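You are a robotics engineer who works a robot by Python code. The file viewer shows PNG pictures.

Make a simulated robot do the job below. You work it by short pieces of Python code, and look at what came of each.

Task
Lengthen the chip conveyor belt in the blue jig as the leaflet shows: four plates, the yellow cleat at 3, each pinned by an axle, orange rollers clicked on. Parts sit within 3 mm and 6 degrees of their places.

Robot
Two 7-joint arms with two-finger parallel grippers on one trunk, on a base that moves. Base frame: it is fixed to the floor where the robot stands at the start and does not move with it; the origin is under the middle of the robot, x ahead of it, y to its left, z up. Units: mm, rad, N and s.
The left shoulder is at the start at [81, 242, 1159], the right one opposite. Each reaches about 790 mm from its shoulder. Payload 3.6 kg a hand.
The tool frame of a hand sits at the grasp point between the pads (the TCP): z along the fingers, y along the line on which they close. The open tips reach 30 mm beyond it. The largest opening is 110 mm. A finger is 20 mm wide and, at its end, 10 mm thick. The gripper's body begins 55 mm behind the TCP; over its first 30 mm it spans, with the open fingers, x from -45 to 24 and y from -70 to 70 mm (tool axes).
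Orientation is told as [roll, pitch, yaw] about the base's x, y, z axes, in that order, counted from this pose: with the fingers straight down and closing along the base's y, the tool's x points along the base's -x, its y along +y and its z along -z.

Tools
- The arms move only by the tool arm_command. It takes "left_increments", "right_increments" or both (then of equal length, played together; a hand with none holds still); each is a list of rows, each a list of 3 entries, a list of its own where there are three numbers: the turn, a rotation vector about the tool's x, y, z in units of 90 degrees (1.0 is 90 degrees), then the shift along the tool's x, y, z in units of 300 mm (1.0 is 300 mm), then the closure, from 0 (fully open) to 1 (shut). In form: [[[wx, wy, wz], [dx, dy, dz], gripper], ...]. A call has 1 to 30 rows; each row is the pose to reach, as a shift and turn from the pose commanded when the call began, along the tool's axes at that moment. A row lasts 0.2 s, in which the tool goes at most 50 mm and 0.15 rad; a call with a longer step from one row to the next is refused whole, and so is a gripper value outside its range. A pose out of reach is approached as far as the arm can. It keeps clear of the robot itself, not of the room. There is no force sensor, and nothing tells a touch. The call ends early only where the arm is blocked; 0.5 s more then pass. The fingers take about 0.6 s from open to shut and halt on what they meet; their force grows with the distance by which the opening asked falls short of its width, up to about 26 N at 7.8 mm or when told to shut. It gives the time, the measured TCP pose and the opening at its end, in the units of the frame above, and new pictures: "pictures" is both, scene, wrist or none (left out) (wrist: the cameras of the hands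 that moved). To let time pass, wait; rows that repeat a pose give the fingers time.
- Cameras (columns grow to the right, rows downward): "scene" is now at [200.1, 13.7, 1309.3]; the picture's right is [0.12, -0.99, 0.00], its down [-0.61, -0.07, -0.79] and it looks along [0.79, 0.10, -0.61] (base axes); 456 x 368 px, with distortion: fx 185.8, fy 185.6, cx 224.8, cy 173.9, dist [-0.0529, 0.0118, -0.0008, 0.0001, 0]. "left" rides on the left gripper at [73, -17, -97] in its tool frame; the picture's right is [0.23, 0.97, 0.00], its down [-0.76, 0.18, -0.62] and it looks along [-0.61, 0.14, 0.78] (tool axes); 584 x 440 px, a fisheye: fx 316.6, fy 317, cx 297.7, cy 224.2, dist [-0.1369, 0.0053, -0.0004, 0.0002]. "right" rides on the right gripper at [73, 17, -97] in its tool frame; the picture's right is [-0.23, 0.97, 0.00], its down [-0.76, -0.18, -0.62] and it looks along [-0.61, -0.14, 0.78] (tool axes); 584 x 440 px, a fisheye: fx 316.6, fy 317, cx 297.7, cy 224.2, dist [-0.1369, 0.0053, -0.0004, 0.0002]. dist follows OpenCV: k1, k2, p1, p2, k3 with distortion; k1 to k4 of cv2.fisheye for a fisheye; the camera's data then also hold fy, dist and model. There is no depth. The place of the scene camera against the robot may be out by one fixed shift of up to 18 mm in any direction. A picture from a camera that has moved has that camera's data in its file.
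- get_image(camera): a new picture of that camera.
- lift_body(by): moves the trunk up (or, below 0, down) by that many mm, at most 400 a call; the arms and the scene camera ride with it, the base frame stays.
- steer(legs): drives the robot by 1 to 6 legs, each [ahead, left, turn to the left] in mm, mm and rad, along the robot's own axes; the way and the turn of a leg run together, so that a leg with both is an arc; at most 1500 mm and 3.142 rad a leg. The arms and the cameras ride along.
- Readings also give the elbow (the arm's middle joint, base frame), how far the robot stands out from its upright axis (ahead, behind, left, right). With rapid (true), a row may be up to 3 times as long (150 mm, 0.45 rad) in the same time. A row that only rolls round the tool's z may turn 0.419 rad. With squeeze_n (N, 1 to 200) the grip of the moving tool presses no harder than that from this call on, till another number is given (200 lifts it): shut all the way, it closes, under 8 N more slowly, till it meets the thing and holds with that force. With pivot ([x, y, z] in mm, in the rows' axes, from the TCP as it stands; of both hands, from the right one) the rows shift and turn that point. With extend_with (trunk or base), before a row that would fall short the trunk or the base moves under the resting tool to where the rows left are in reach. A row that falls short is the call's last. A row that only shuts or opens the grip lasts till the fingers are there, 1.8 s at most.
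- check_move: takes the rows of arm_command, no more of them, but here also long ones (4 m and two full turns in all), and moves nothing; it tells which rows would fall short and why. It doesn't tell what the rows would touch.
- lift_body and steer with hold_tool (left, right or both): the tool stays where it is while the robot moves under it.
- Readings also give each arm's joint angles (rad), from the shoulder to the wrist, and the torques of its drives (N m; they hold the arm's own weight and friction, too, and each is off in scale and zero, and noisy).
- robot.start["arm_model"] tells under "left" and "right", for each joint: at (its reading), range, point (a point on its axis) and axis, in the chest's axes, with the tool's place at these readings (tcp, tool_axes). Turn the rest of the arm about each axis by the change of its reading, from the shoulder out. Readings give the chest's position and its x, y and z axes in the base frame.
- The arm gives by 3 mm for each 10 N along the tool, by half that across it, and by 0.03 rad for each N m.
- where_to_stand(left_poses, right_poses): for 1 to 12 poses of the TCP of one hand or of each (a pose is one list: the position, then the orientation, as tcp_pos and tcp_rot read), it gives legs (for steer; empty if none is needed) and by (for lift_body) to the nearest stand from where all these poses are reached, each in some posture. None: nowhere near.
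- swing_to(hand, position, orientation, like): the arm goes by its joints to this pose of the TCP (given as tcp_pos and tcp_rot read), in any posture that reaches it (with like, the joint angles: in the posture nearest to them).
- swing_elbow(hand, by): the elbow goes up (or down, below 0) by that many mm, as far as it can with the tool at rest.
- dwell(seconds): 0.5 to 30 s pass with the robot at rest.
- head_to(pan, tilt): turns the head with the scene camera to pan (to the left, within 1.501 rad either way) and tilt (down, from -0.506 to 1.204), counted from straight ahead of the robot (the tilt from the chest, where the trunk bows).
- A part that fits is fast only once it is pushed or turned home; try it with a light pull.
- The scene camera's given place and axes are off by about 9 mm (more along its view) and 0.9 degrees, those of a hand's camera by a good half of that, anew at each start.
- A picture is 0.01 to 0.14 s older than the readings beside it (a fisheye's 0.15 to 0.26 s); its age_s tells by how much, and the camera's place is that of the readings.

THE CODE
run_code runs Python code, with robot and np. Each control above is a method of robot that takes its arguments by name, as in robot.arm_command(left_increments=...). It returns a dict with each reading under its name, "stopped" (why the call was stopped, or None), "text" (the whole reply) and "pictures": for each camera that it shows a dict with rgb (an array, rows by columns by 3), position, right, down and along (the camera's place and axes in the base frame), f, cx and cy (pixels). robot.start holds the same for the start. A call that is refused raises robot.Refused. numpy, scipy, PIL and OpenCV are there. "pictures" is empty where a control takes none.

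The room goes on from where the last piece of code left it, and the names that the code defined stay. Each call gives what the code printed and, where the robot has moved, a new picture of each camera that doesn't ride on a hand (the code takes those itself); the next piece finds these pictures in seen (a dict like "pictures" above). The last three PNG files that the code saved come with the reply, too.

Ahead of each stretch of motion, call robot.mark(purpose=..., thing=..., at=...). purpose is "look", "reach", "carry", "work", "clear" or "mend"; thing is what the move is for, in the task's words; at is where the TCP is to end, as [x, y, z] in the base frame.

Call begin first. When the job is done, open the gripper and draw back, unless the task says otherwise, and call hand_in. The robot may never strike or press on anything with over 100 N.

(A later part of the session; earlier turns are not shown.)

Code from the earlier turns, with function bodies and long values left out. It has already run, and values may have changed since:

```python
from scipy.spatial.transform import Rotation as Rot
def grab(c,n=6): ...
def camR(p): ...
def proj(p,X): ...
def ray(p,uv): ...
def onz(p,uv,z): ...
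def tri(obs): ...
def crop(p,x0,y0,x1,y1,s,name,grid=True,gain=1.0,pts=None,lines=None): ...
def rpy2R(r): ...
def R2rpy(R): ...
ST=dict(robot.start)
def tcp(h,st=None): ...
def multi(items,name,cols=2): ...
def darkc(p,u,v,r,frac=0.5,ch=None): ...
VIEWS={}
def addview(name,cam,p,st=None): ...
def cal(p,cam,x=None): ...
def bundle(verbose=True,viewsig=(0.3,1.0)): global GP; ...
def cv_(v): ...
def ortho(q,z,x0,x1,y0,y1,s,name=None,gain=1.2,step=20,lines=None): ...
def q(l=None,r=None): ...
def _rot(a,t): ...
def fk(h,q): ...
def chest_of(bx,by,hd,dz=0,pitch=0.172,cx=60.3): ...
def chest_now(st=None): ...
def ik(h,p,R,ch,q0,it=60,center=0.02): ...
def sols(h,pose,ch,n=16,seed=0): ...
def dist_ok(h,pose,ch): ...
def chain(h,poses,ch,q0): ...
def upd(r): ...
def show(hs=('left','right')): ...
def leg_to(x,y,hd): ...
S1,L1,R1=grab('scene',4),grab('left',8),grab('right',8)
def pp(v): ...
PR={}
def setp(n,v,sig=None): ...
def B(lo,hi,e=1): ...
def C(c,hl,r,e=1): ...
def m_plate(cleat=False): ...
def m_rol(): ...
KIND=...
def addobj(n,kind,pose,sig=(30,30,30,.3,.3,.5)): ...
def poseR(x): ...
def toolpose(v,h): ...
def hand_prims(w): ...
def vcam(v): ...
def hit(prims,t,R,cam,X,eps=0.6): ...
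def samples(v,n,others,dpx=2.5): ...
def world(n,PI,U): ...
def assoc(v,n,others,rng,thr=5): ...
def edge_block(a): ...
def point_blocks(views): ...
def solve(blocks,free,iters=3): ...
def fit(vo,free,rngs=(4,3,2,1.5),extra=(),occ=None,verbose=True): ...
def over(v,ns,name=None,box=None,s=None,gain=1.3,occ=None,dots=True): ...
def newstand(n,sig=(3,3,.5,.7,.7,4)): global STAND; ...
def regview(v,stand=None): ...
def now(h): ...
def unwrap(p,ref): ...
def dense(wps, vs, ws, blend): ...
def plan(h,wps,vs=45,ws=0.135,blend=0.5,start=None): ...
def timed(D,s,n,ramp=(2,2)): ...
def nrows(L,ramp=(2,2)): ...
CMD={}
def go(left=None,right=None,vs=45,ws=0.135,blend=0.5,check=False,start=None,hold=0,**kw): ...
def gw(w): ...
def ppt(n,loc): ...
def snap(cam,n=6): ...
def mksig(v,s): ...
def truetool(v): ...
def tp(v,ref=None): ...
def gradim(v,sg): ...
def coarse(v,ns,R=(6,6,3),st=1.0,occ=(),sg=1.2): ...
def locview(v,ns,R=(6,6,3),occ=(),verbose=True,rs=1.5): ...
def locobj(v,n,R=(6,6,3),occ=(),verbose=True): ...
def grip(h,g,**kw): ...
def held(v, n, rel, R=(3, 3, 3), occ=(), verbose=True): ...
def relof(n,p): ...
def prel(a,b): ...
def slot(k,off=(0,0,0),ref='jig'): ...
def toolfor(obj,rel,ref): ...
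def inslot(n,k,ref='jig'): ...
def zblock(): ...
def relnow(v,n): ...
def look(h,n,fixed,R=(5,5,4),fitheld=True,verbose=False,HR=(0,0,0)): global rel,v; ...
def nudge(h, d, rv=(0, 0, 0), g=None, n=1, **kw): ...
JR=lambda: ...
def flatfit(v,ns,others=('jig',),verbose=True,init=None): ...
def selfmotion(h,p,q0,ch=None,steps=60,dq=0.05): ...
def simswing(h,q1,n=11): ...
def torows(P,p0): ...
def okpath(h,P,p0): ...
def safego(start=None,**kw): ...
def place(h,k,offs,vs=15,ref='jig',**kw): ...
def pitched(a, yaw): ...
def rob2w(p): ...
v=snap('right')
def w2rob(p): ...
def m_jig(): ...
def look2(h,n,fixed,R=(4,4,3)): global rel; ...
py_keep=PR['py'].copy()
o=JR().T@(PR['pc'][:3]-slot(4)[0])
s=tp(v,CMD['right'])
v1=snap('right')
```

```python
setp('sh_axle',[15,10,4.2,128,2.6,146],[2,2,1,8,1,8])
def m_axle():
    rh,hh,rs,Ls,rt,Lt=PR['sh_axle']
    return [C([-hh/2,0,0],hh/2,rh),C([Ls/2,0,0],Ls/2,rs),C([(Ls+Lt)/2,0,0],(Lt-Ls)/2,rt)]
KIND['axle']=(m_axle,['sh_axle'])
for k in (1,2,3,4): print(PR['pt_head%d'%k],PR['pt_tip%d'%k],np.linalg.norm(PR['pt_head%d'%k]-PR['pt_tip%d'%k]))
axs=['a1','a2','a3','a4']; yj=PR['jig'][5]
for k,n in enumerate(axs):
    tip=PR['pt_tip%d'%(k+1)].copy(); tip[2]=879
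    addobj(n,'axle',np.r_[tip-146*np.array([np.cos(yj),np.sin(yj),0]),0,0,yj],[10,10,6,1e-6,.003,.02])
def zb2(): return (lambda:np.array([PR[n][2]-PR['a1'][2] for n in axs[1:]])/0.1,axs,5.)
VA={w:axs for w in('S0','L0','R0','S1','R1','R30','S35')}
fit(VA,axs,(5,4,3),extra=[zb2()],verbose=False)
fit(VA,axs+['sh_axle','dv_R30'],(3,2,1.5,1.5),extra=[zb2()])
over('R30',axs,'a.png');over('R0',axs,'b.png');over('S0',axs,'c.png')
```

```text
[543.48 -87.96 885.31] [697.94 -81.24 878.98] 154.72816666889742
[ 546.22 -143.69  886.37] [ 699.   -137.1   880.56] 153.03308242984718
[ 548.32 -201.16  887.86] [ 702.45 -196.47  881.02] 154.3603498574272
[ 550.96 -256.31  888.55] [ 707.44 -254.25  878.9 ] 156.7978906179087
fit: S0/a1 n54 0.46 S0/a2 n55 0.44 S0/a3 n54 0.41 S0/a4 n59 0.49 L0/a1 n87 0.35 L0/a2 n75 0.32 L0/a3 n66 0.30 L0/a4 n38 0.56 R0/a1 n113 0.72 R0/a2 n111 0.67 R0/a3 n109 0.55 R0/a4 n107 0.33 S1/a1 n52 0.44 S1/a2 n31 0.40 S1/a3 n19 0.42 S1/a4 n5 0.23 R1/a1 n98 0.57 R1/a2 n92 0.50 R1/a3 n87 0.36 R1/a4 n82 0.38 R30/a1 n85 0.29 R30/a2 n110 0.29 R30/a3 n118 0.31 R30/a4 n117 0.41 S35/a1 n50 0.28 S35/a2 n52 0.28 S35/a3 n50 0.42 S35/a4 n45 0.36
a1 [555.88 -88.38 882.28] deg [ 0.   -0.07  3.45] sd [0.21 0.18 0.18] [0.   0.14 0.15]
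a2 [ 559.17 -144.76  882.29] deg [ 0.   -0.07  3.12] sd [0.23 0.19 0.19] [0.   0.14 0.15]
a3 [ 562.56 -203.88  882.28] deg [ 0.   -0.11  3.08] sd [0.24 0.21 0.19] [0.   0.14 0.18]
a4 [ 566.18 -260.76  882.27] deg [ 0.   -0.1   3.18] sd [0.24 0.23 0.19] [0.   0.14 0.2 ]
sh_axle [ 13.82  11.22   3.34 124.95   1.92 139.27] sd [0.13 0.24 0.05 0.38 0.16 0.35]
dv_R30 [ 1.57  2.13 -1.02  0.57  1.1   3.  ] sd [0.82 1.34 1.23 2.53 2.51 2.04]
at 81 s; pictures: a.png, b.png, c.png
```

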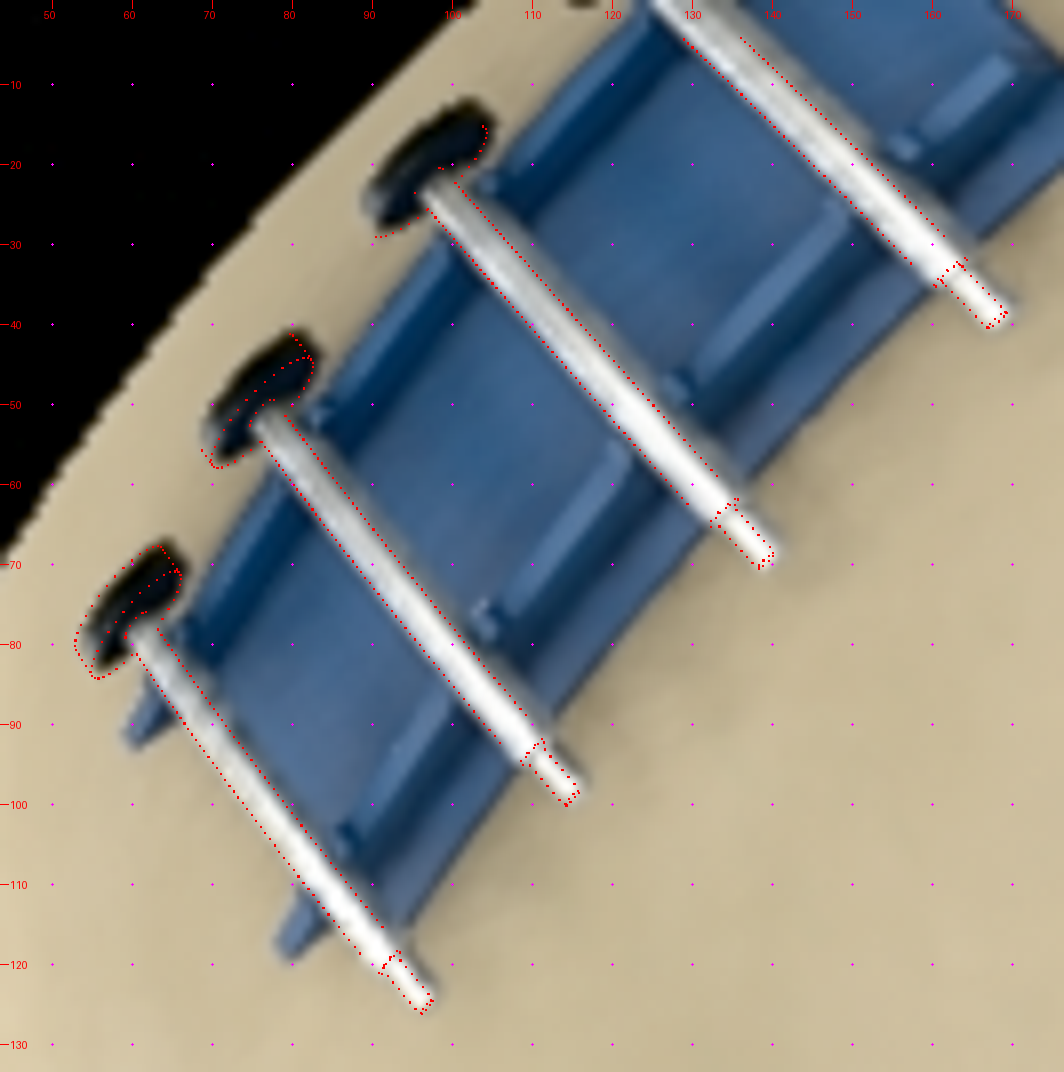

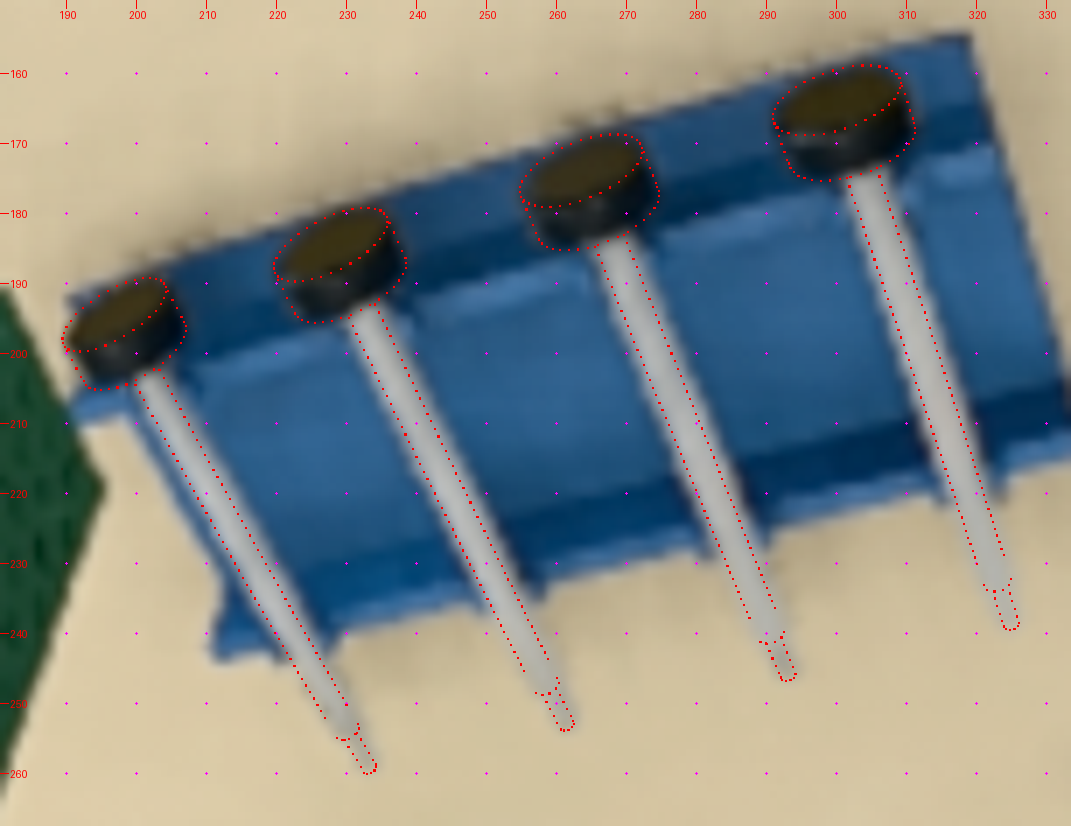

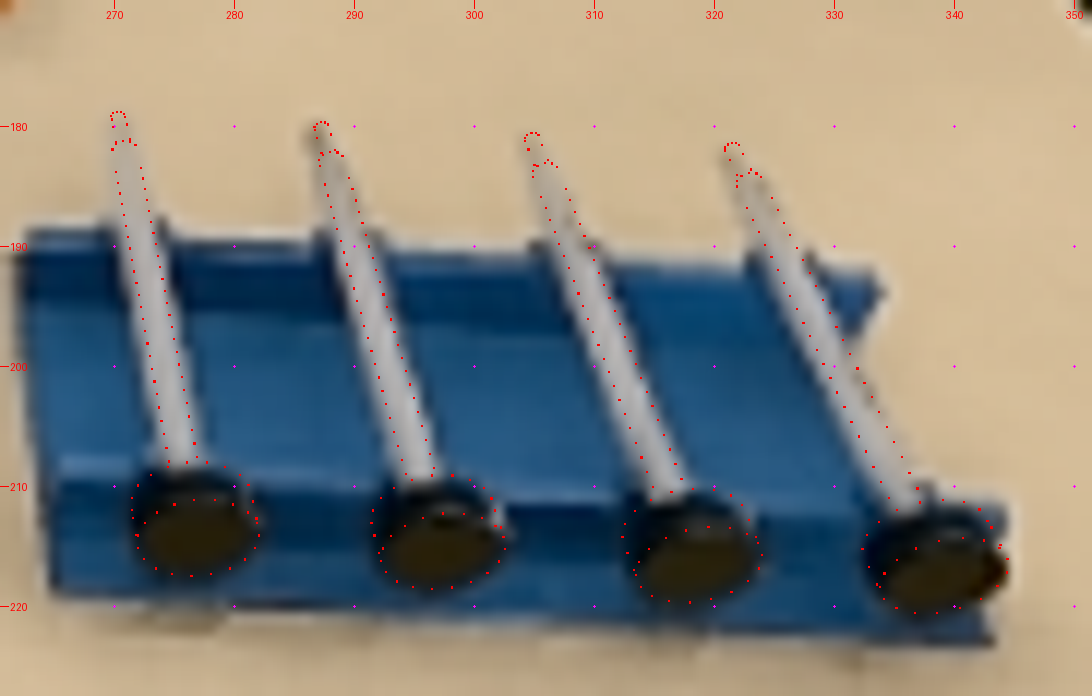

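```python
A65=np.radians(65)
def grasp_rel_axle(a=A65,xl=5.5,back=2.4):
    # axle frame in the tool frame
    ex=np.array([np.cos(a),0,np.sin(a)]); ez=np.array([np.sin(a),0,-np.cos(a)]); ey=np.cross(ez,ex)
    return np.array([xl,0,30])+ex*back,np.c_[ex,ey,ez]
relA=grasp_rel_axle()
def axle_pose(n,off=(0,0,0)):
    Rz=Rot.from_euler('z',PR[n][5]).as_matrix(); return PR[n][:3]+Rz@np.array(off,float),Rz
ref=[0,0,0,0,0,-3.1]
G=toolfor(axle_pose('a1'),relA,ref); Tpre=toolfor(axle_pose('a1',(-30,0,40)),relA,ref); print(G,Tpre)
for o_ in selfmotion('right',Tpre,[1.0,1.2,-1.3,1.9,0.1,-1.0,-1.2]): print(o_[0],round(o_[1],1),o_[2].round(),round(o_[3],2))
qa,e,el,m=ik('right',Tpre[:3],rpy2R(Tpre[3:]),chest_now(),[1.2,1.2,-1.45,2.0,0.1,-1.0,-1.2],center=0); print(qa,e,el,m)
simswing('right',qa)
```

```text
[524.02 -90.3  889.98   0.     1.13  -3.08] [494.08 -92.1  929.98   0.     1.13  -3.08]
[ 0.25  0.04  0.35  2.18  0.6  -1.35 -2.93] 0.0 [ 85. -68. 848.] 0.07
[ 0.2   0.22  0.25  2.18  0.58 -1.3  -2.73] 0.0 [  79. -122.  854.] 0.27
[ 0.16  0.4   0.14  2.18  0.54 -1.25 -2.53] 0.0 [  79. -174.  871.] 0.34
[ 0.14  0.58  0.04  2.18  0.5  -1.21 -2.32] 0.0 [  84. -221.  896.] 0.34
[ 0.14  0.76 -0.07  2.18  0.46 -1.17 -2.11] 0.0 [  94. -261.  928.] 0.34
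[ 0.18  0.93 -0.2   2.18  0.41 -1.14 -1.91] 0.0 [ 107. -291.  965.] 0.34
[ 0.25  1.07 -0.35  2.18  0.37 -1.13 -1.72] 0.0 [ 122. -312. 1001.] 0.34
[ 0.38  1.18 -0.54  2.18  0.33 -1.12 -1.56] 0.0 [ 136. -323. 1033.] 0.34
[ 0.54  1.26 -0.75  2.18  0.31 -1.12 -1.44] 0.0 [ 147. -328. 1057.] 0.34
[ 0.72  1.3  -0.96  2.18  0.29 -1.12 -1.35] 0.0 [ 156. -331. 1075.] 0.34
[ 0.91  1.33 -1.18  2.18  0.27 -1.12 -1.28] 0.0 [ 163. -331. 1089.] 0.34
[ 1.1   1.34 -1.4   2.18  0.26 -1.12 -1.21] 0.0 [ 169. -331. 1102.] 0.34
[ 1.3   1.35 -1.62  2.18  0.25 -1.13 -1.16] 0.0 [ 175. -330. 1113.] 0.34
[ 1.5   1.34 -1.84  2.18  0.24 -1.13 -1.1 ] 0.0 [ 181. -328. 1125.] 0.34
[ 1.69  1.32 -2.05  2.18  0.23 -1.13 -1.03] 0.0 [ 188. -325. 1137.] 0.34
[ 1.88  1.29 -2.27  2.18  0.21 -1.14 -0.95] 0.0 [ 196. -321. 1152.] 0.3
[ 2.05  1.23 -2.48  2.18  0.2  -1.15 -0.85] 0.0 [ 207. -314. 1171.] 0.08
[ 1.17  1.34 -1.47  2.18  0.26 -1.12 -1.19] 3.4434457795885957e-06 [ 171.31 -330.41 1105.57] 0.33715287747504696
0.0 tcp [570.  94. 990.] tip [570.  94. 960.] cam [ 574.   20. 1086.] tilt 0.5 elbow [ 341.  -85. 1161.]
0.1 tcp [569. 112. 966.] tip [570. 119. 936.] cam [ 601.   28. 1047.] tilt 13.4 elbow [ 337. -115. 1144.]
0.2 tcp [562. 133. 955.] tip [564. 147. 928.] cam [ 612.   46. 1023.] tilt 27.8 elbow [ 329. -144. 1129.]
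0.3 tcp [553. 149. 957.] tip [557. 169. 935.] cam [ 610.   61. 1019.] tilt 42.7 elbow [ 317. -173. 1115.]
0.4 tcp [548. 154. 970.] tip [554. 179. 954.] cam [ 599.   61. 1028.] tilt 56.9 elbow [ 302. -200. 1104.]
0.5 tcp [547. 144. 986.] tip [557. 171. 975.] cam [ 583.   43. 1042.] tilt 69.0 elbow [ 285. -227. 1096.]
0.6 tcp [551. 118. 997.] tip [566. 143. 990.] cam [ 561.   11. 1054.] tilt 77.6 elbow [ 265. -252. 1091.]
0.7 tcp [554.  77. 996.] tip [575.  98. 992.] cam [ 533.  -25. 1059.] tilt 81.3 elbow [ 243. -275. 1090.]
0.8 tcp [550.  25. 982.] tip [575.  41. 977.] cam [ 501.  -58. 1057.] tilt 79.8 elbow [ 220. -296. 1091.]
0.9 tcp [531. -33. 958.] tip [558. -24. 949.] cam [ 469.  -81. 1051.] tilt 73.7 elbow [ 196. -314. 1097.]
1.0 tcp [494. -92. 930.] tip [521. -90. 917.] cam [ 437.  -96. 1037.] tilt 65.0 elbow [ 171. -330. 1106.]
at 81 s; pictures: none, as the robot has not moved
```

```python
HP=np.array([[sx*10,sy*22,30] for sx in(-1,1) for sy in(-1,1)]+[[x,y,z] for x in(-45,24) for y in(-58,58) for z in(-55,-105)]+[[x,y,z] for x in(55,100) for y in(-40,40) for z in(-85,-135)],float)
def boxdist(X,lo,hi): return np.linalg.norm(np.maximum(np.maximum(np.array(lo)-X,X-np.array(hi)),0),axis=1).min()
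def clear(t,R):
    X=t+HP@R.T; Xj=(X-PR['jig'][:3])@JR()
    return dict(belt=boxdist(Xj,[-72,-340,-60],[80,95,36]),table=boxdist(X,[390,-440,0],[1130,830,848]),rack=boxdist(X,[540,-295,0],[710,-55,897]))
def swingclear(h,q1,q0=None,ch=None):
    c,Rc=ch or chest_now(); q0=np.array(ST[h+'_joint angles']) if q0 is None else np.array(q0); o=[]
    for u in np.linspace(0,1,31):
        t,R,ax,pt=fk(h,q0+(np.array(q1)-q0)*u); o.append(clear(c+Rc@t,Rc@R))
    return {k:round(min(x[k] for x in o)) for k in o[0]}
for off in [(-60,0,90),(-60,0,130),(-90,0,110),(-50,0,160)]:
    T=toolfor(axle_pose('a1',off),relA,ref)
    for q1 in (1.2,1.8):
        qa,e,el,m=ik('right',T[:3],rpy2R(T[3:]),chest_now(),[q1,1.34,-1.47-(q1-1.2),2.18,0.26,-1.12,-1.19],center=0); print(off,qa,round(e,1),el.round(),round(m,2),swingclear('right',qa))
```

```text
(-60, 0, 90) [ 1.25  1.46 -1.44  2.36  0.42 -1.21 -1.25] 0.0 [ 147. -345. 1130.] 0.16 {'belt': 0, 'table': 83, 'rack': 77}
(-60, 0, 90) [ 1.83  1.45 -2.05  2.36  0.4  -1.2  -1.16] 0.0 [ 154. -343. 1149.] 0.16 {'belt': 13, 'table': 101, 'rack': 79}
(-60, 0, 130) [ 1.35  1.49 -1.39  2.4   0.6  -1.24 -1.34] 0.0 [ 141. -348. 1141.] 0.12 {'belt': 8, 'table': 96, 'rack': 114}
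(-60, 0, 130) [ 1.94  1.49 -2.01  2.4   0.58 -1.22 -1.29] 0.0 [ 145. -347. 1155.] 0.12 {'belt': 22, 'table': 110, 'rack': 114}
(-90, 0, 110) [ 1.27  1.54 -1.43  2.48  0.47 -1.26 -1.24] 0.0 [ 126. -354. 1143.] 0.03 {'belt': 2, 'table': 86, 'rack': 107}
(-90, 0, 110) [ 1.88  1.54 -2.04  2.48  0.46 -1.26 -1.22] 0.0 [ 128. -353. 1148.] 0.03 {'belt': 18, 'table': 106, 'rack': 110}
(-50, 0, 160) [ 1.42  1.48 -1.34  2.38  0.74 -1.26 -1.42] 0.0 [ 145. -347. 1145.] 0.14 {'belt': 15, 'table': 103, 'rack': 138}
(-50, 0, 160) [ 2.02  1.48 -1.96  2.38  0.72 -1.24 -1.37] 0.0 [ 147. -346. 1161.] 0.14 {'belt': 24, 'table': 112, 'rack': 138}
at 81 s; pictures: none, as the robot has not moved
```

```python
T1=np.array([490,-90,1010,0,0.35,-3.2]); Tpre=toolfor(axle_pose('a1',(-30,0,55)),relA,ref)
o_=chain('right',[unwrap(now('right'),[0]*5+[-4.7]),T1],chest_now(),ST['right_joint angles'])[-1]; print(o_)
for q1 in (1.2,1.5,1.8):
    qa,e,el,m=ik('right',Tpre[:3],rpy2R(Tpre[3:]),chest_now(),[q1,1.34,-1.47-(q1-1.2),2.18,0.26,-1.12,-1.19],center=0); print(qa,round(e,1),el.round(),round(m,2),swingclear('right',qa,o_[0]))
s=unwrap(now('right'),[0]*5+[-4.7])
P=go(right=[np.r_[T1,gw(42)]],start={'right':s},check=True)
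```

```text
(array([ 1.97,  1.17, -1.75,  1.89, -2.27,  1.65,  0.51]), np.float64(0.018906432963083898), array([ 226.86, -297.28, 1184.75]), np.float64(0.5946144199038281))
[ 1.21  1.36 -1.47  2.2   0.31 -1.13 -1.23] 0.0 [ 169. -333. 1112.] 0.31 {'belt': 55, 'table': 75, 'rack': 34}
[ 1.49  1.36 -1.77  2.2   0.3  -1.13 -1.15] 0.0 [ 176. -331. 1127.] 0.31 {'belt': 54, 'table': 75, 'rack': 34}
[ 1.76  1.34 -2.07  2.2   0.28 -1.14 -1.07] 0.0 [ 184. -328. 1143.] 0.31 {'belt': 53, 'table': 75, 'rack': 34}
right 13 rows: every row is in reach
at 81 s; pictures: scene
```

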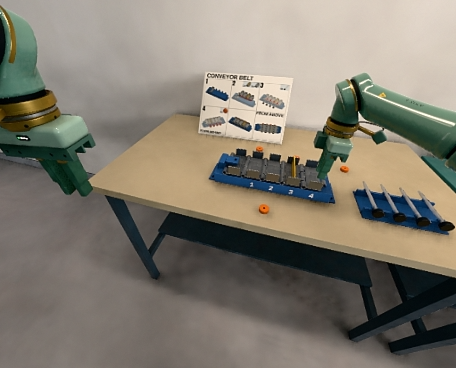

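```python
robot.mark(purpose='reach',thing='first axle',at=G[:3].tolist())
safego(right=[np.r_[T1,gw(42)]],start={'right':s})
qa,e,el,m=ik('right',Tpre[:3],rpy2R(Tpre[3:]),chest_now(),[1.4,1.36,-1.67,2.2,0.3,-1.13,-1.18],center=0); cl=swingclear('right',qa); print(qa,cl)
assert min(cl.values())>25
r=upd(robot.swing_to(hand='right',position=Tpre[:3].tolist(),orientation=Tpre[3:].tolist(),like=qa.tolist())); CMD['right']=Tpre.copy(); show(['right'])
v=snap('right'); over(v,axs+['jig'],'a.png',box=(0,0,584,320),s=2); over(v,['a1'],'b.png')
```

```text
right 13 rows; err [ 0.4  0.8 -1. ] [-1.  -2.   0.8] w 42.1 q [ 1.91  1.17 -1.67  1.89 -2.29  1.68  0.48]
[ 1.4   1.36 -1.67  2.19  0.3  -1.12 -1.18] {'belt': 54, 'table': 75, 'rack': 34}
right [494.8 -91.4 944.8] [-0.003, 1.133, -3.079] w 42.1 q [ 1.44  1.36 -1.71  2.2   0.3  -1.12 -1.17] el [171.8, -330.4, 1125.8]
t 87.9 base [-102.5, 166.4, 0.2] chest [-40.0, 179.0, 1159.1]
at 88 s; pictures: scene, a.png, b.png
```

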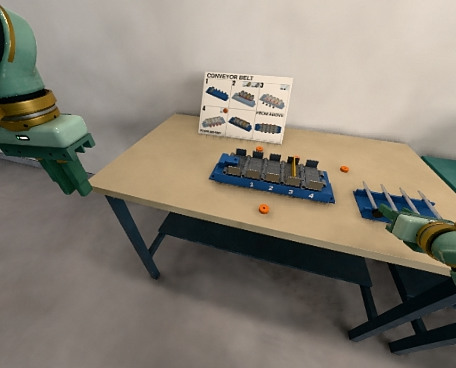

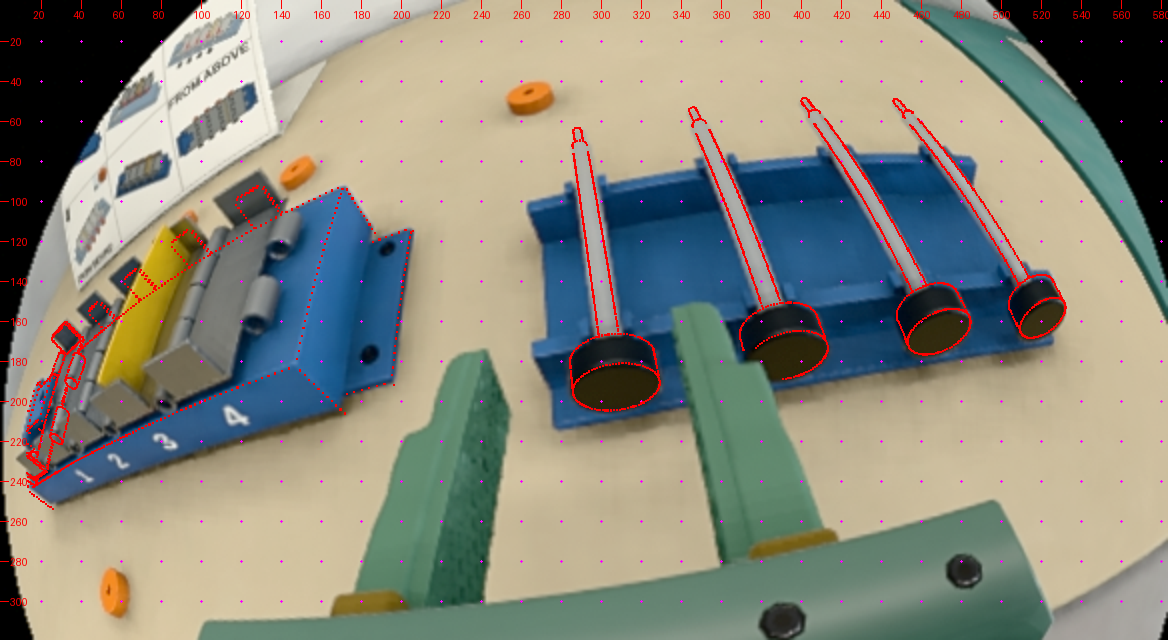

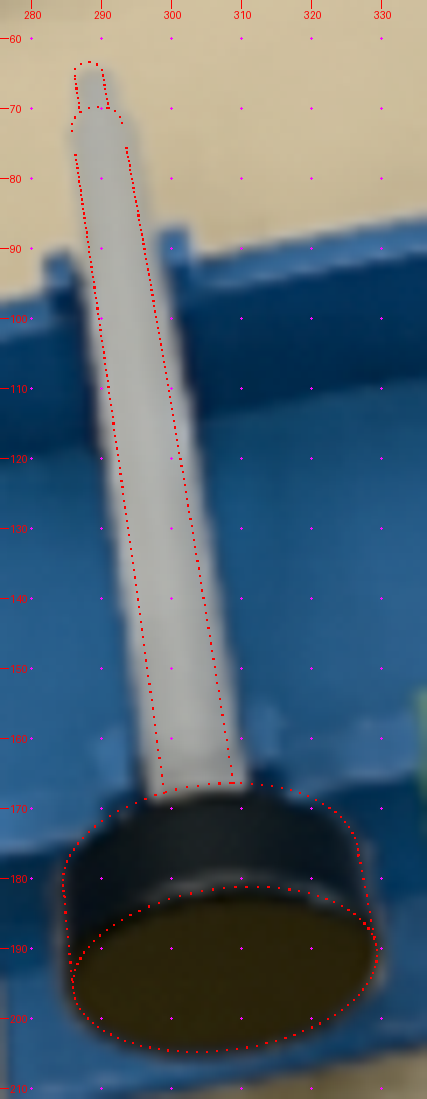

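```python
belt=['jig','pa','pb','py','pc']
setp('sh_axle',[14,10.5,4.6,125,2.6,139.5],[1,1,.5,2,.5,2])
locview(v,belt+axs,rs=3,R=(4,4,3))
VA={w:axs for w in('S0','L0','R0','R1','R30')}; VA[v]=axs+belt
fit(VA,axs+['sh_axle','dv_R30','dv_'+v],(2.5,2,1.5,1.5),extra=[zb2()])
over(v,axs[:2],'b.png',box=(270,40,420,215)); over(v,belt,'a.png'); crop(VIEWS[v]['p'],275,40,365,100,14,'c.png',gain=.8)
```

```text
fit: R43/jig n284 0.53 R43/pa n219 0.60 R43/pb n189 0.49 R43/py n298 0.65 R43/pc n394 0.47 R43/a1 n229 0.31 R43/a2 n205 0.30 R43/a3 n210 0.29 R43/a4 n196 0.27
dv_R43 [ 0.02  0.08 -0.19  4.25  1.47 -6.05] sd [0.1  0.19 0.11 0.92 0.33 0.27]
fit: S0/a1 n55 0.14 S0/a2 n56 0.18 S0/a3 n56 0.18 S0/a4 n59 0.25 L0/a1 n90 0.29 L0/a2 n81 0.37 L0/a3 n67 0.37 L0/a4 n36 0.52 R0/a1 n114 0.20 R0/a2 n107 0.19 R0/a3 n105 0.17 R0/a4 n105 0.27 R1/a1 n70 0.19 R1/a2 n72 0.24 R1/a3 n87 0.39 R1/a4 n82 0.23 R30/a1 n77 0.11 R30/a2 n84 0.11 R30/a3 n91 0.18 R30/a4 n100 0.26 R43/a1 n224 0.16 R43/a2 n206 0.15 R43/a3 n213 0.14 R43/a4 n194 0.17 R43/jig n287 0.36 R43/pa n216 0.54 R43/pb n190 0.39 R43/py n299 0.68 R43/pc n395 0.37
a1 [556.5  -88.6  880.49] deg [0.   0.11 3.41] sd [0.14 0.09 0.16] [0.   0.11 0.06]
a2 [ 559.81 -145.3   880.49] deg [ 0.   -0.03  3.37] sd [0.15 0.11 0.18] [0.   0.12 0.08]
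a3 [ 563.32 -204.27  880.53] deg [ 0.   -0.13  3.33] sd [0.16 0.14 0.18] [0.   0.12 0.1 ]
a4 [ 566.71 -261.37  880.48] deg [ 0.   -0.02  3.47] sd [0.17 0.19 0.18] [0.   0.13 0.14]
sh_axle [ 14.04  10.99   4.77 125.4    2.9  138.93] sd [0.05 0.1  0.02 0.35 0.12 0.38]
dv_R30 [ 1.72  1.38  1.54  1.4  -0.12 -1.75] sd [0.79 1.32 1.15 2.49 2.44 1.87]
dv_R43 [ 1.46  0.    0.37  1.7  -3.06 -5.18] sd [0.18 0.25 0.16 1.1  0.51 0.37]
at 88 s; pictures: b.png, a.png, c.png
```

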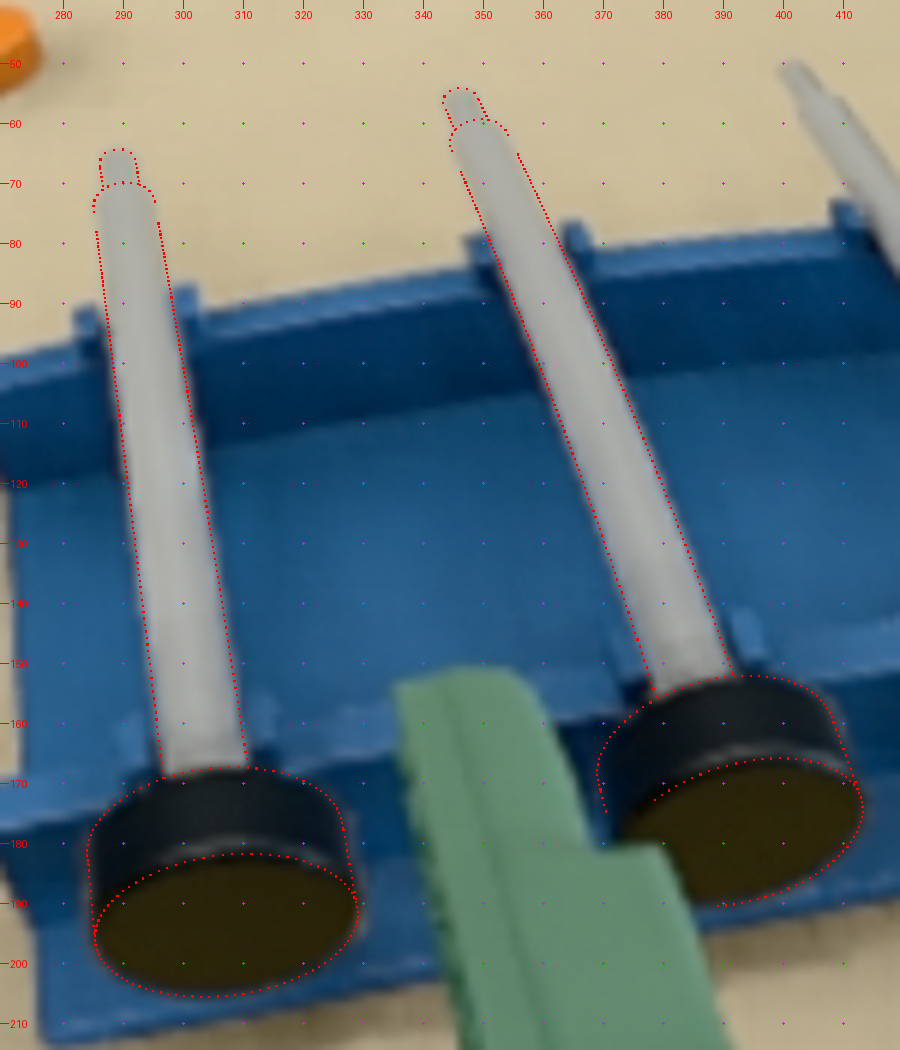

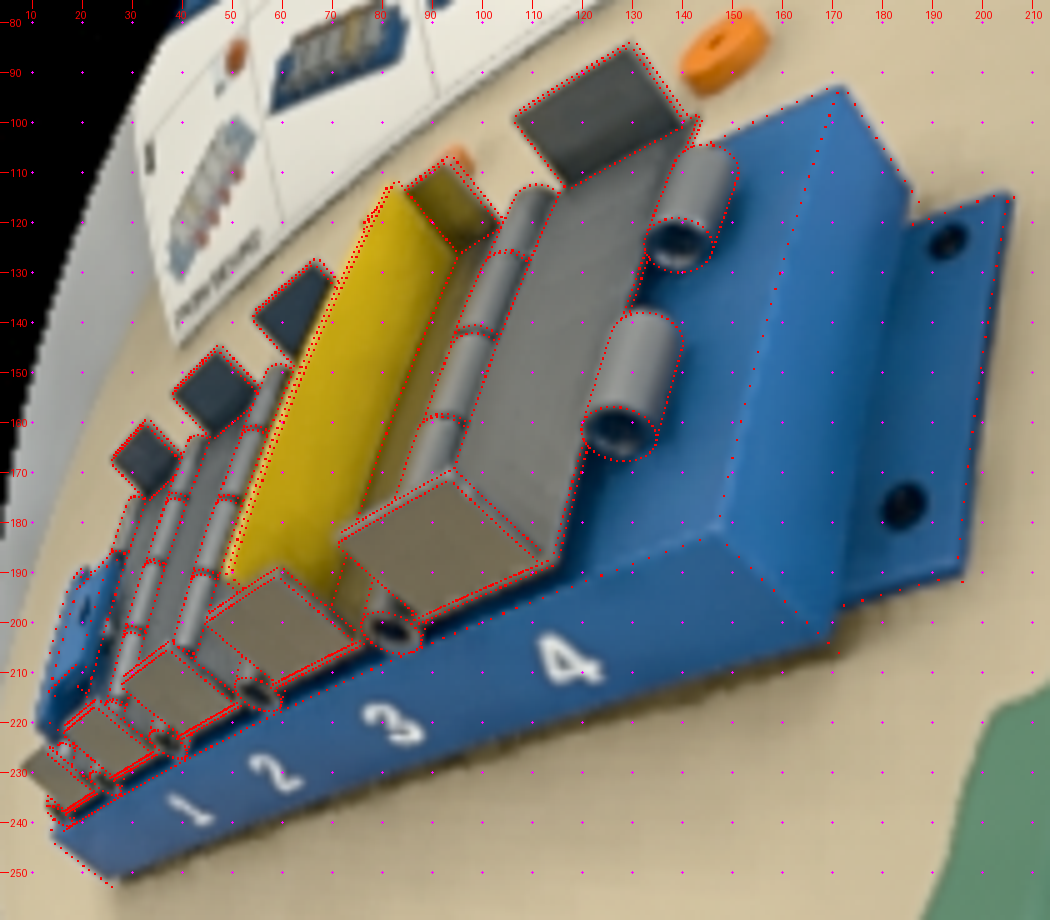

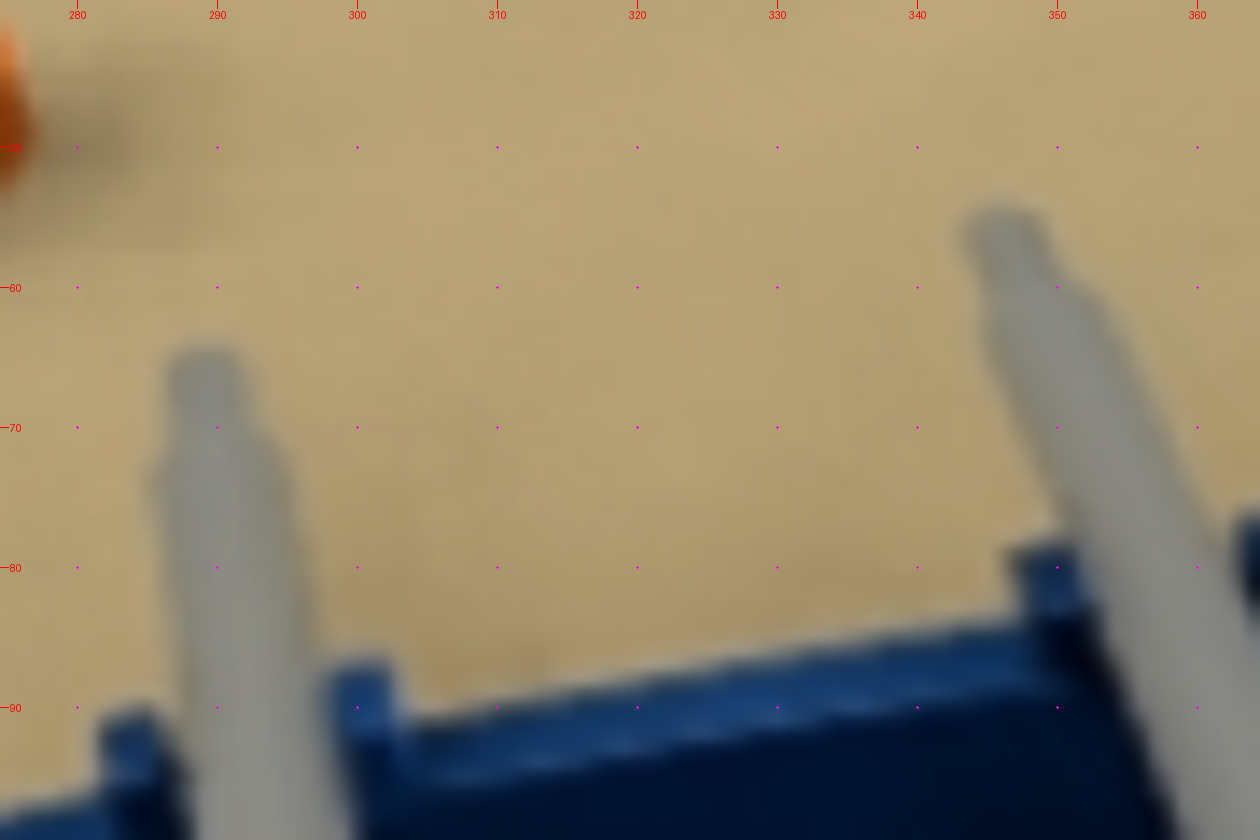

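```python
def relerr(v,n,relw):
    # how the object stands against the wanted in-hand pose, in the object's axes
    r=relnow(v,n); return relw[1].T@(r[0]-relw[0]),np.degrees(Rot.from_matrix(relw[1].T@r[1]).as_rotvec())
s=tp(v,CMD['right']); G=toolfor(axle_pose('a1'),relA,s)
safego(right=[np.r_[toolfor(axle_pose('a1',(-8,0,12)),relA,s),gw(40)],np.r_[G,gw(37)]],start={'right':s},vs=22)
v=snap('right'); locview(v,axs+['jig','pc'],rs=3,R=(4,4,3),occ=['py']); print(relerr(v,'a1',relA))
over(v,axs[:2],'b.png',box=(210,20,420,260))
```

```text
right 5 rows; err [-1.84  1.09  0.11] [-5.  -1.5 -9.9] w 37.8 q [ 1.33  1.23 -1.73  2.    0.14 -1.06 -1.07]
fit: R44/a1 n292 0.23 R44/a2 n294 0.14 R44/a3 n260 0.17 R44/a4 n231 0.21 R44/jig n84 0.30 R44/pc n412 0.36
dv_R44 [ 1.71  0.59  0.68 -1.18 -1.29 -2.2 ] sd [0.07 0.09 0.07 0.65 0.32 0.26]
(array([ 0.96,  0.36, -0.67]), array([-0.11, -0.01,  0.19]))
at 89 s; pictures: scene, b.png
```

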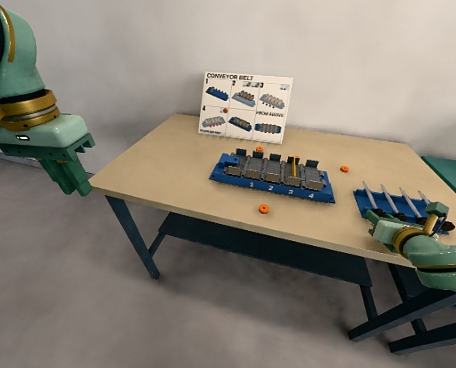

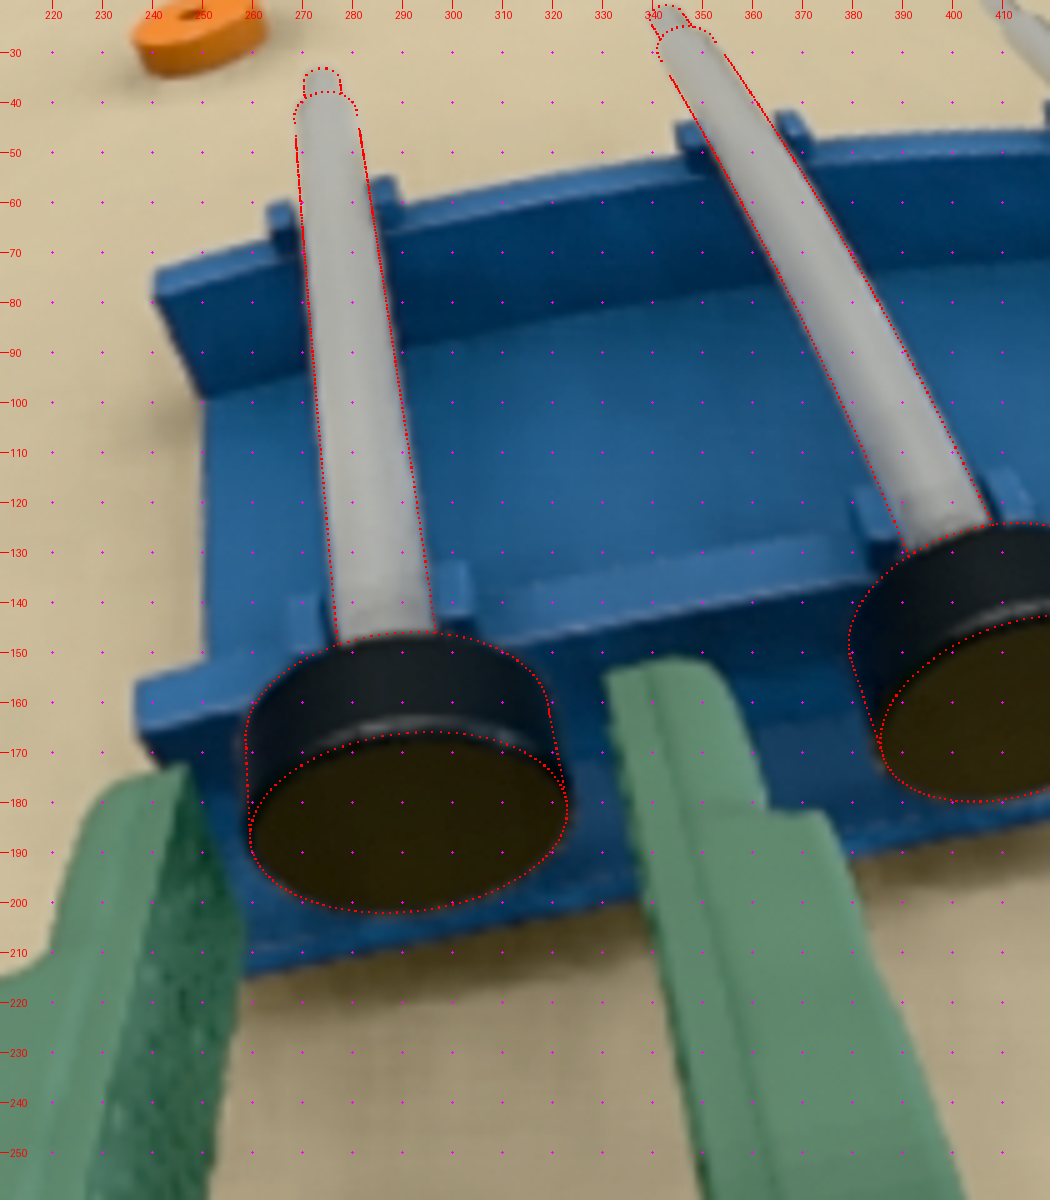

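```python
rel0=relnow(v,'a1'); s=tp(v,CMD['right'])
nudge('right',JR()@[1.2,0.3,-0.4],g=gw(33)); grip('right',1.0)
robot.mark(purpose='carry',thing='first axle',at=(s[:3]+[0,0,35]).tolist())
safego(right=[np.r_[s[:3]+[-3,0,35],s[3:]]],start={'right':s},vs=20)
v=snap('right'); rack1=PR['a1'].copy()
def heldax(v,n,rel,R=(2,1,3),occ=(),verbose=True):
    t,Rt=truetool(v); x=np.r_[t+Rt@rel[0],Rot.from_matrix(Rt@rel[1]).as_euler('xyz')]; x[3]=0
    setp(n,x,[5,5,5,1e-6,.1,.05]); d,sc=coarse(v,[n],R,st=.5,occ=occ); PR[n][:3]+=d
    fit({v:[n]},[n],(4,3,2,1.5),occ=occ,verbose=verbose); return relnow(v,n)
rel=heldax(v,'a1',relA); print(relerr(v,'a1',relA))
over(v,['a1'],'b.png',box=(210,10,420,260))
```

```text
width 28.6
right 4 rows; err [ 0.88  1.11 -1.73] [-0.6 -2.3 -5.5] w 28.6 q [ 1.39  1.28 -1.7   2.07  0.26 -1.08 -1.16]
fit: R45/a1 n283 0.23
a1 [551.94 -89.92 915.57] deg [0.   0.64 3.36] sd [0.21 0.07 0.27] [0.   0.15 0.05]
(array([-1.83,  0.08,  1.65]), array([-0.11,  0.28,  0.31]))
at 92 s; pictures: scene, b.png
```

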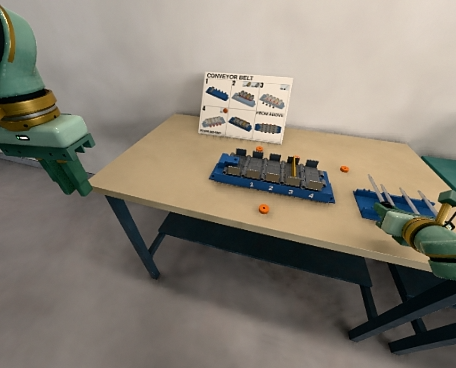

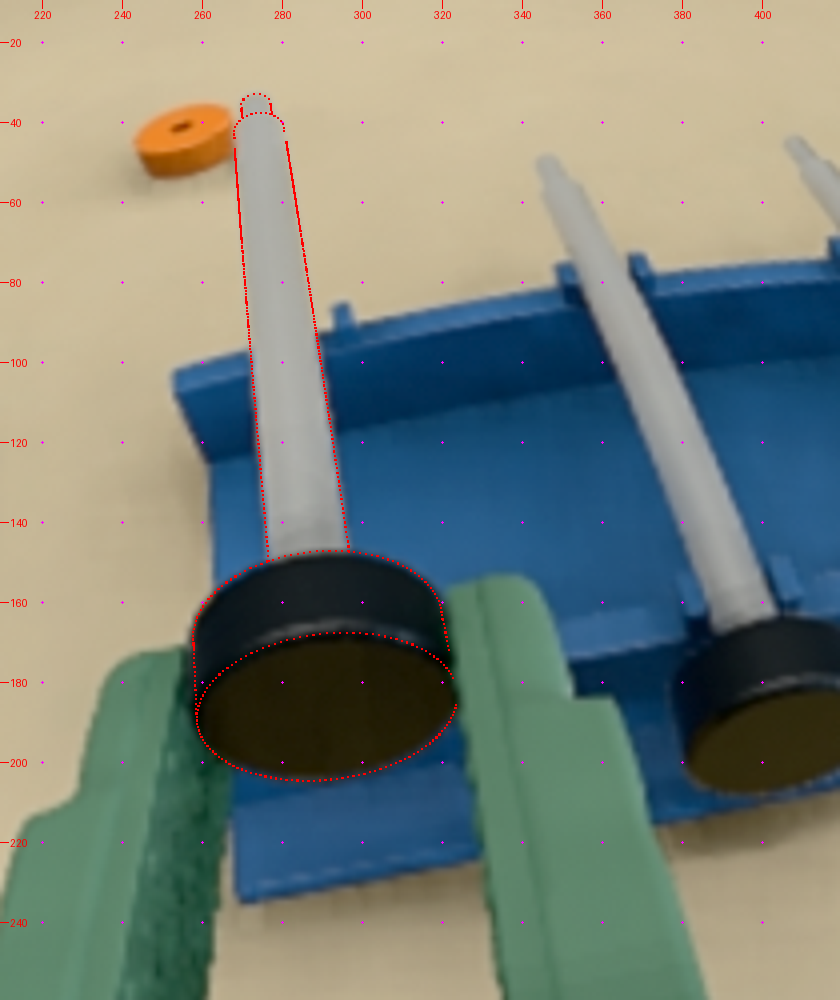

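```python
keep=PR['a1'].copy()
r44=heldax('R44','a1',rel0,R=(0,0,0)); print('bias',rel0[1].T@(r44[0]-rel0[0]),np.degrees(Rot.from_matrix(rel0[1].T@r44[1]).as_rotvec()))
tipof=lambda r:r[0]+r[1]@np.array([139,0,0])
print('tip (axle axes) vs planned: rack',relA[1].T@(tipof(rel0)-tipof(relA)),'rack free fit',relA[1].T@(tipof(r44)-tipof(relA)),'held',relA[1].T@(tipof(rel)-tipof(relA)))
# joint refit of the axle's shape with the two close rack views
setp('a1',rack1,[3,3,3,1e-6,.002,.02]); setp('sh_axle',PR['sh_axle'],[.5,.5,.2,1,.3,1])
VA={w:axs for w in('S0','L0','R0','R1','R30')}; VA['R43']=axs+belt; VA['R44']=axs+['jig','pc']
fit(VA,axs+['sh_axle','dv_R30','dv_R43','dv_R44'],(2,1.5),extra=[zb2()],verbose=False); print(PR['sh_axle']); rack1=PR['a1'].copy()
rel0=relnow('R44','a1'); print(relerr('R44','a1',relA))
rel=heldax('R45','a1',relA); print(relerr('R45','a1',relA),relA[1].T@(tipof(rel)-tipof(relA)))
```

```text
fit: R44/a1 n296 0.21
a1 [555.68 -88.89 881.54] deg [0.  0.4 3.5] sd [0.21 0.08 0.27] [0.   0.14 0.05]
bias [-0.83 -0.25  1.04] [-0.    0.29  0.09]
tip (axle axes) vs planned: rack [ 0.95  0.82 -0.64] rack free fit [ 0.12  0.79 -0.31] held [-1.83  0.83  0.98]
[ 14.15  10.9    4.77 125.64   3.06 138.86]
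(array([ 0.86,  0.32, -0.66]), array([-0.1 ,  0.05,  0.22]))
fit: R45/a1 n282 0.24
a1 [552.11 -89.85 915.23] deg [0.   0.56 3.34] sd [0.21 0.07 0.27] [0.   0.15 0.05]
(array([-1.66,  0.15,  1.32]), array([-0.1 ,  0.2 ,  0.29])) [-1.66  0.85  0.82]
at 92 s; pictures: none, as the robot has not moved
```

```python
def debias(r): return r[0]-relA[1]@np.array([-0.83,-0.2,1.04]), r[1]@Rot.from_euler('y',-0.29,degrees=True).as_matrix()
def noroll(r):
    ex=r[1][:,0]; ey=relA[1][:,1]-ex*(ex@relA[1][:,1]); ey/=np.linalg.norm(ey); return r[0],np.c_[ex,ey,np.cross(ex,ey)]
rel=noroll(debias(rel))
def hinge(k,xtip,dy=0,dz=0):
    # axle pose with its tip at xtip (jig axes) on hinge k
    return PR['jig'][:3]+JR()@np.array([xtip-139,31.75-63.5*k+dy,dz]),JR()
def axstate(k,r=None):
    r=r or rel; t,Rt=truetool(v); o=t+Rt@r[0]; ex=Rt@r[1][:,0]; c=np.array([0,31.75-63.5*k,0])
    h=JR().T@(o-PR['jig'][:3])-c; tip=JR().T@(o+139*ex-PR['jig'][:3])-c; print('head',h,'tip',tip); return h,tip
s=tp('R45',CMD['right']); v='R45'
T=toolfor(hinge(1,-76,0.4,0),rel,s); print(T)
wps=[np.r_[s[0]-60,s[1]+25,s[2]+12,s[3:]],np.r_[T[0]-2,30,T[2]+18,T[3:]],np.r_[T[0]-8,T[1]-30,T[2]+8,T[3:]],T]
robot.mark(purpose='carry',thing='first axle',at=T[:3].tolist())
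safego(right=wps,start={'right':s})
def lookax(n,k,R=(6,6,4),refit=True,fixed=None):
    global v,rel
    v=snap('right'); fixed=fixed or belt
    def put(): t,Rt=truetool(v); setp(n,np.r_[t+Rt@rel[0],Rot.from_matrix(Rt@rel[1]).as_euler('xyz')])
    put(); locview(v,fixed,R=R,occ=[n],rs=3,verbose=False); put(); fit({v:fixed},['dv_'+v],(1.5,),occ=[n])
    if refit:
        r2=noroll(debias(heldax(v,n,rel,R=(0,0,0),occ=fixed,verbose=False))); print('in-hand change: head',relA[1].T@(r2[0]-rel[0]),'tip',relA[1].T@(tipof(r2)-tipof(rel))); axstate(k,r2)
    put(); return axstate(k)
h_,tip=lookax('a1',1)
over(v,belt+['a1'],'a.png',box=(120,0,480,215)); crop(VIEWS[v]['p'],235,0,315,65,14,'b.png',gain=1.2)
```

```text
[372.16 305.71 907.55   0.     1.13  -3.09]
right 12 rows; err [-1.06  3.89  0.45] [10.   5.  11.4] w 28.6 q [ 1.09  0.01 -1.53  1.75  0.66 -2.37 -0.7 ]
fit: R46/jig n365 0.49 R46/pa n130 0.70 R46/pb n131 0.52 R46/py n94 0.60 R46/pc n94 0.75
dv_R46 [-1.9   2.72  0.5  -1.19  1.33  0.73] sd [0.42 0.49 0.47 2.31 1.07 1.05]
in-hand change: head [ 0.34 -0.09 -0.47] tip [ 0.34  0.04 -0.52]
head [-215.42    4.03   -2.13] tip [-76.42   4.04  -1.74]
head [-215.75    4.12   -1.67] tip [-76.75   4.01  -1.22]
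at 95 s; pictures: scene, a.png, b.png
```

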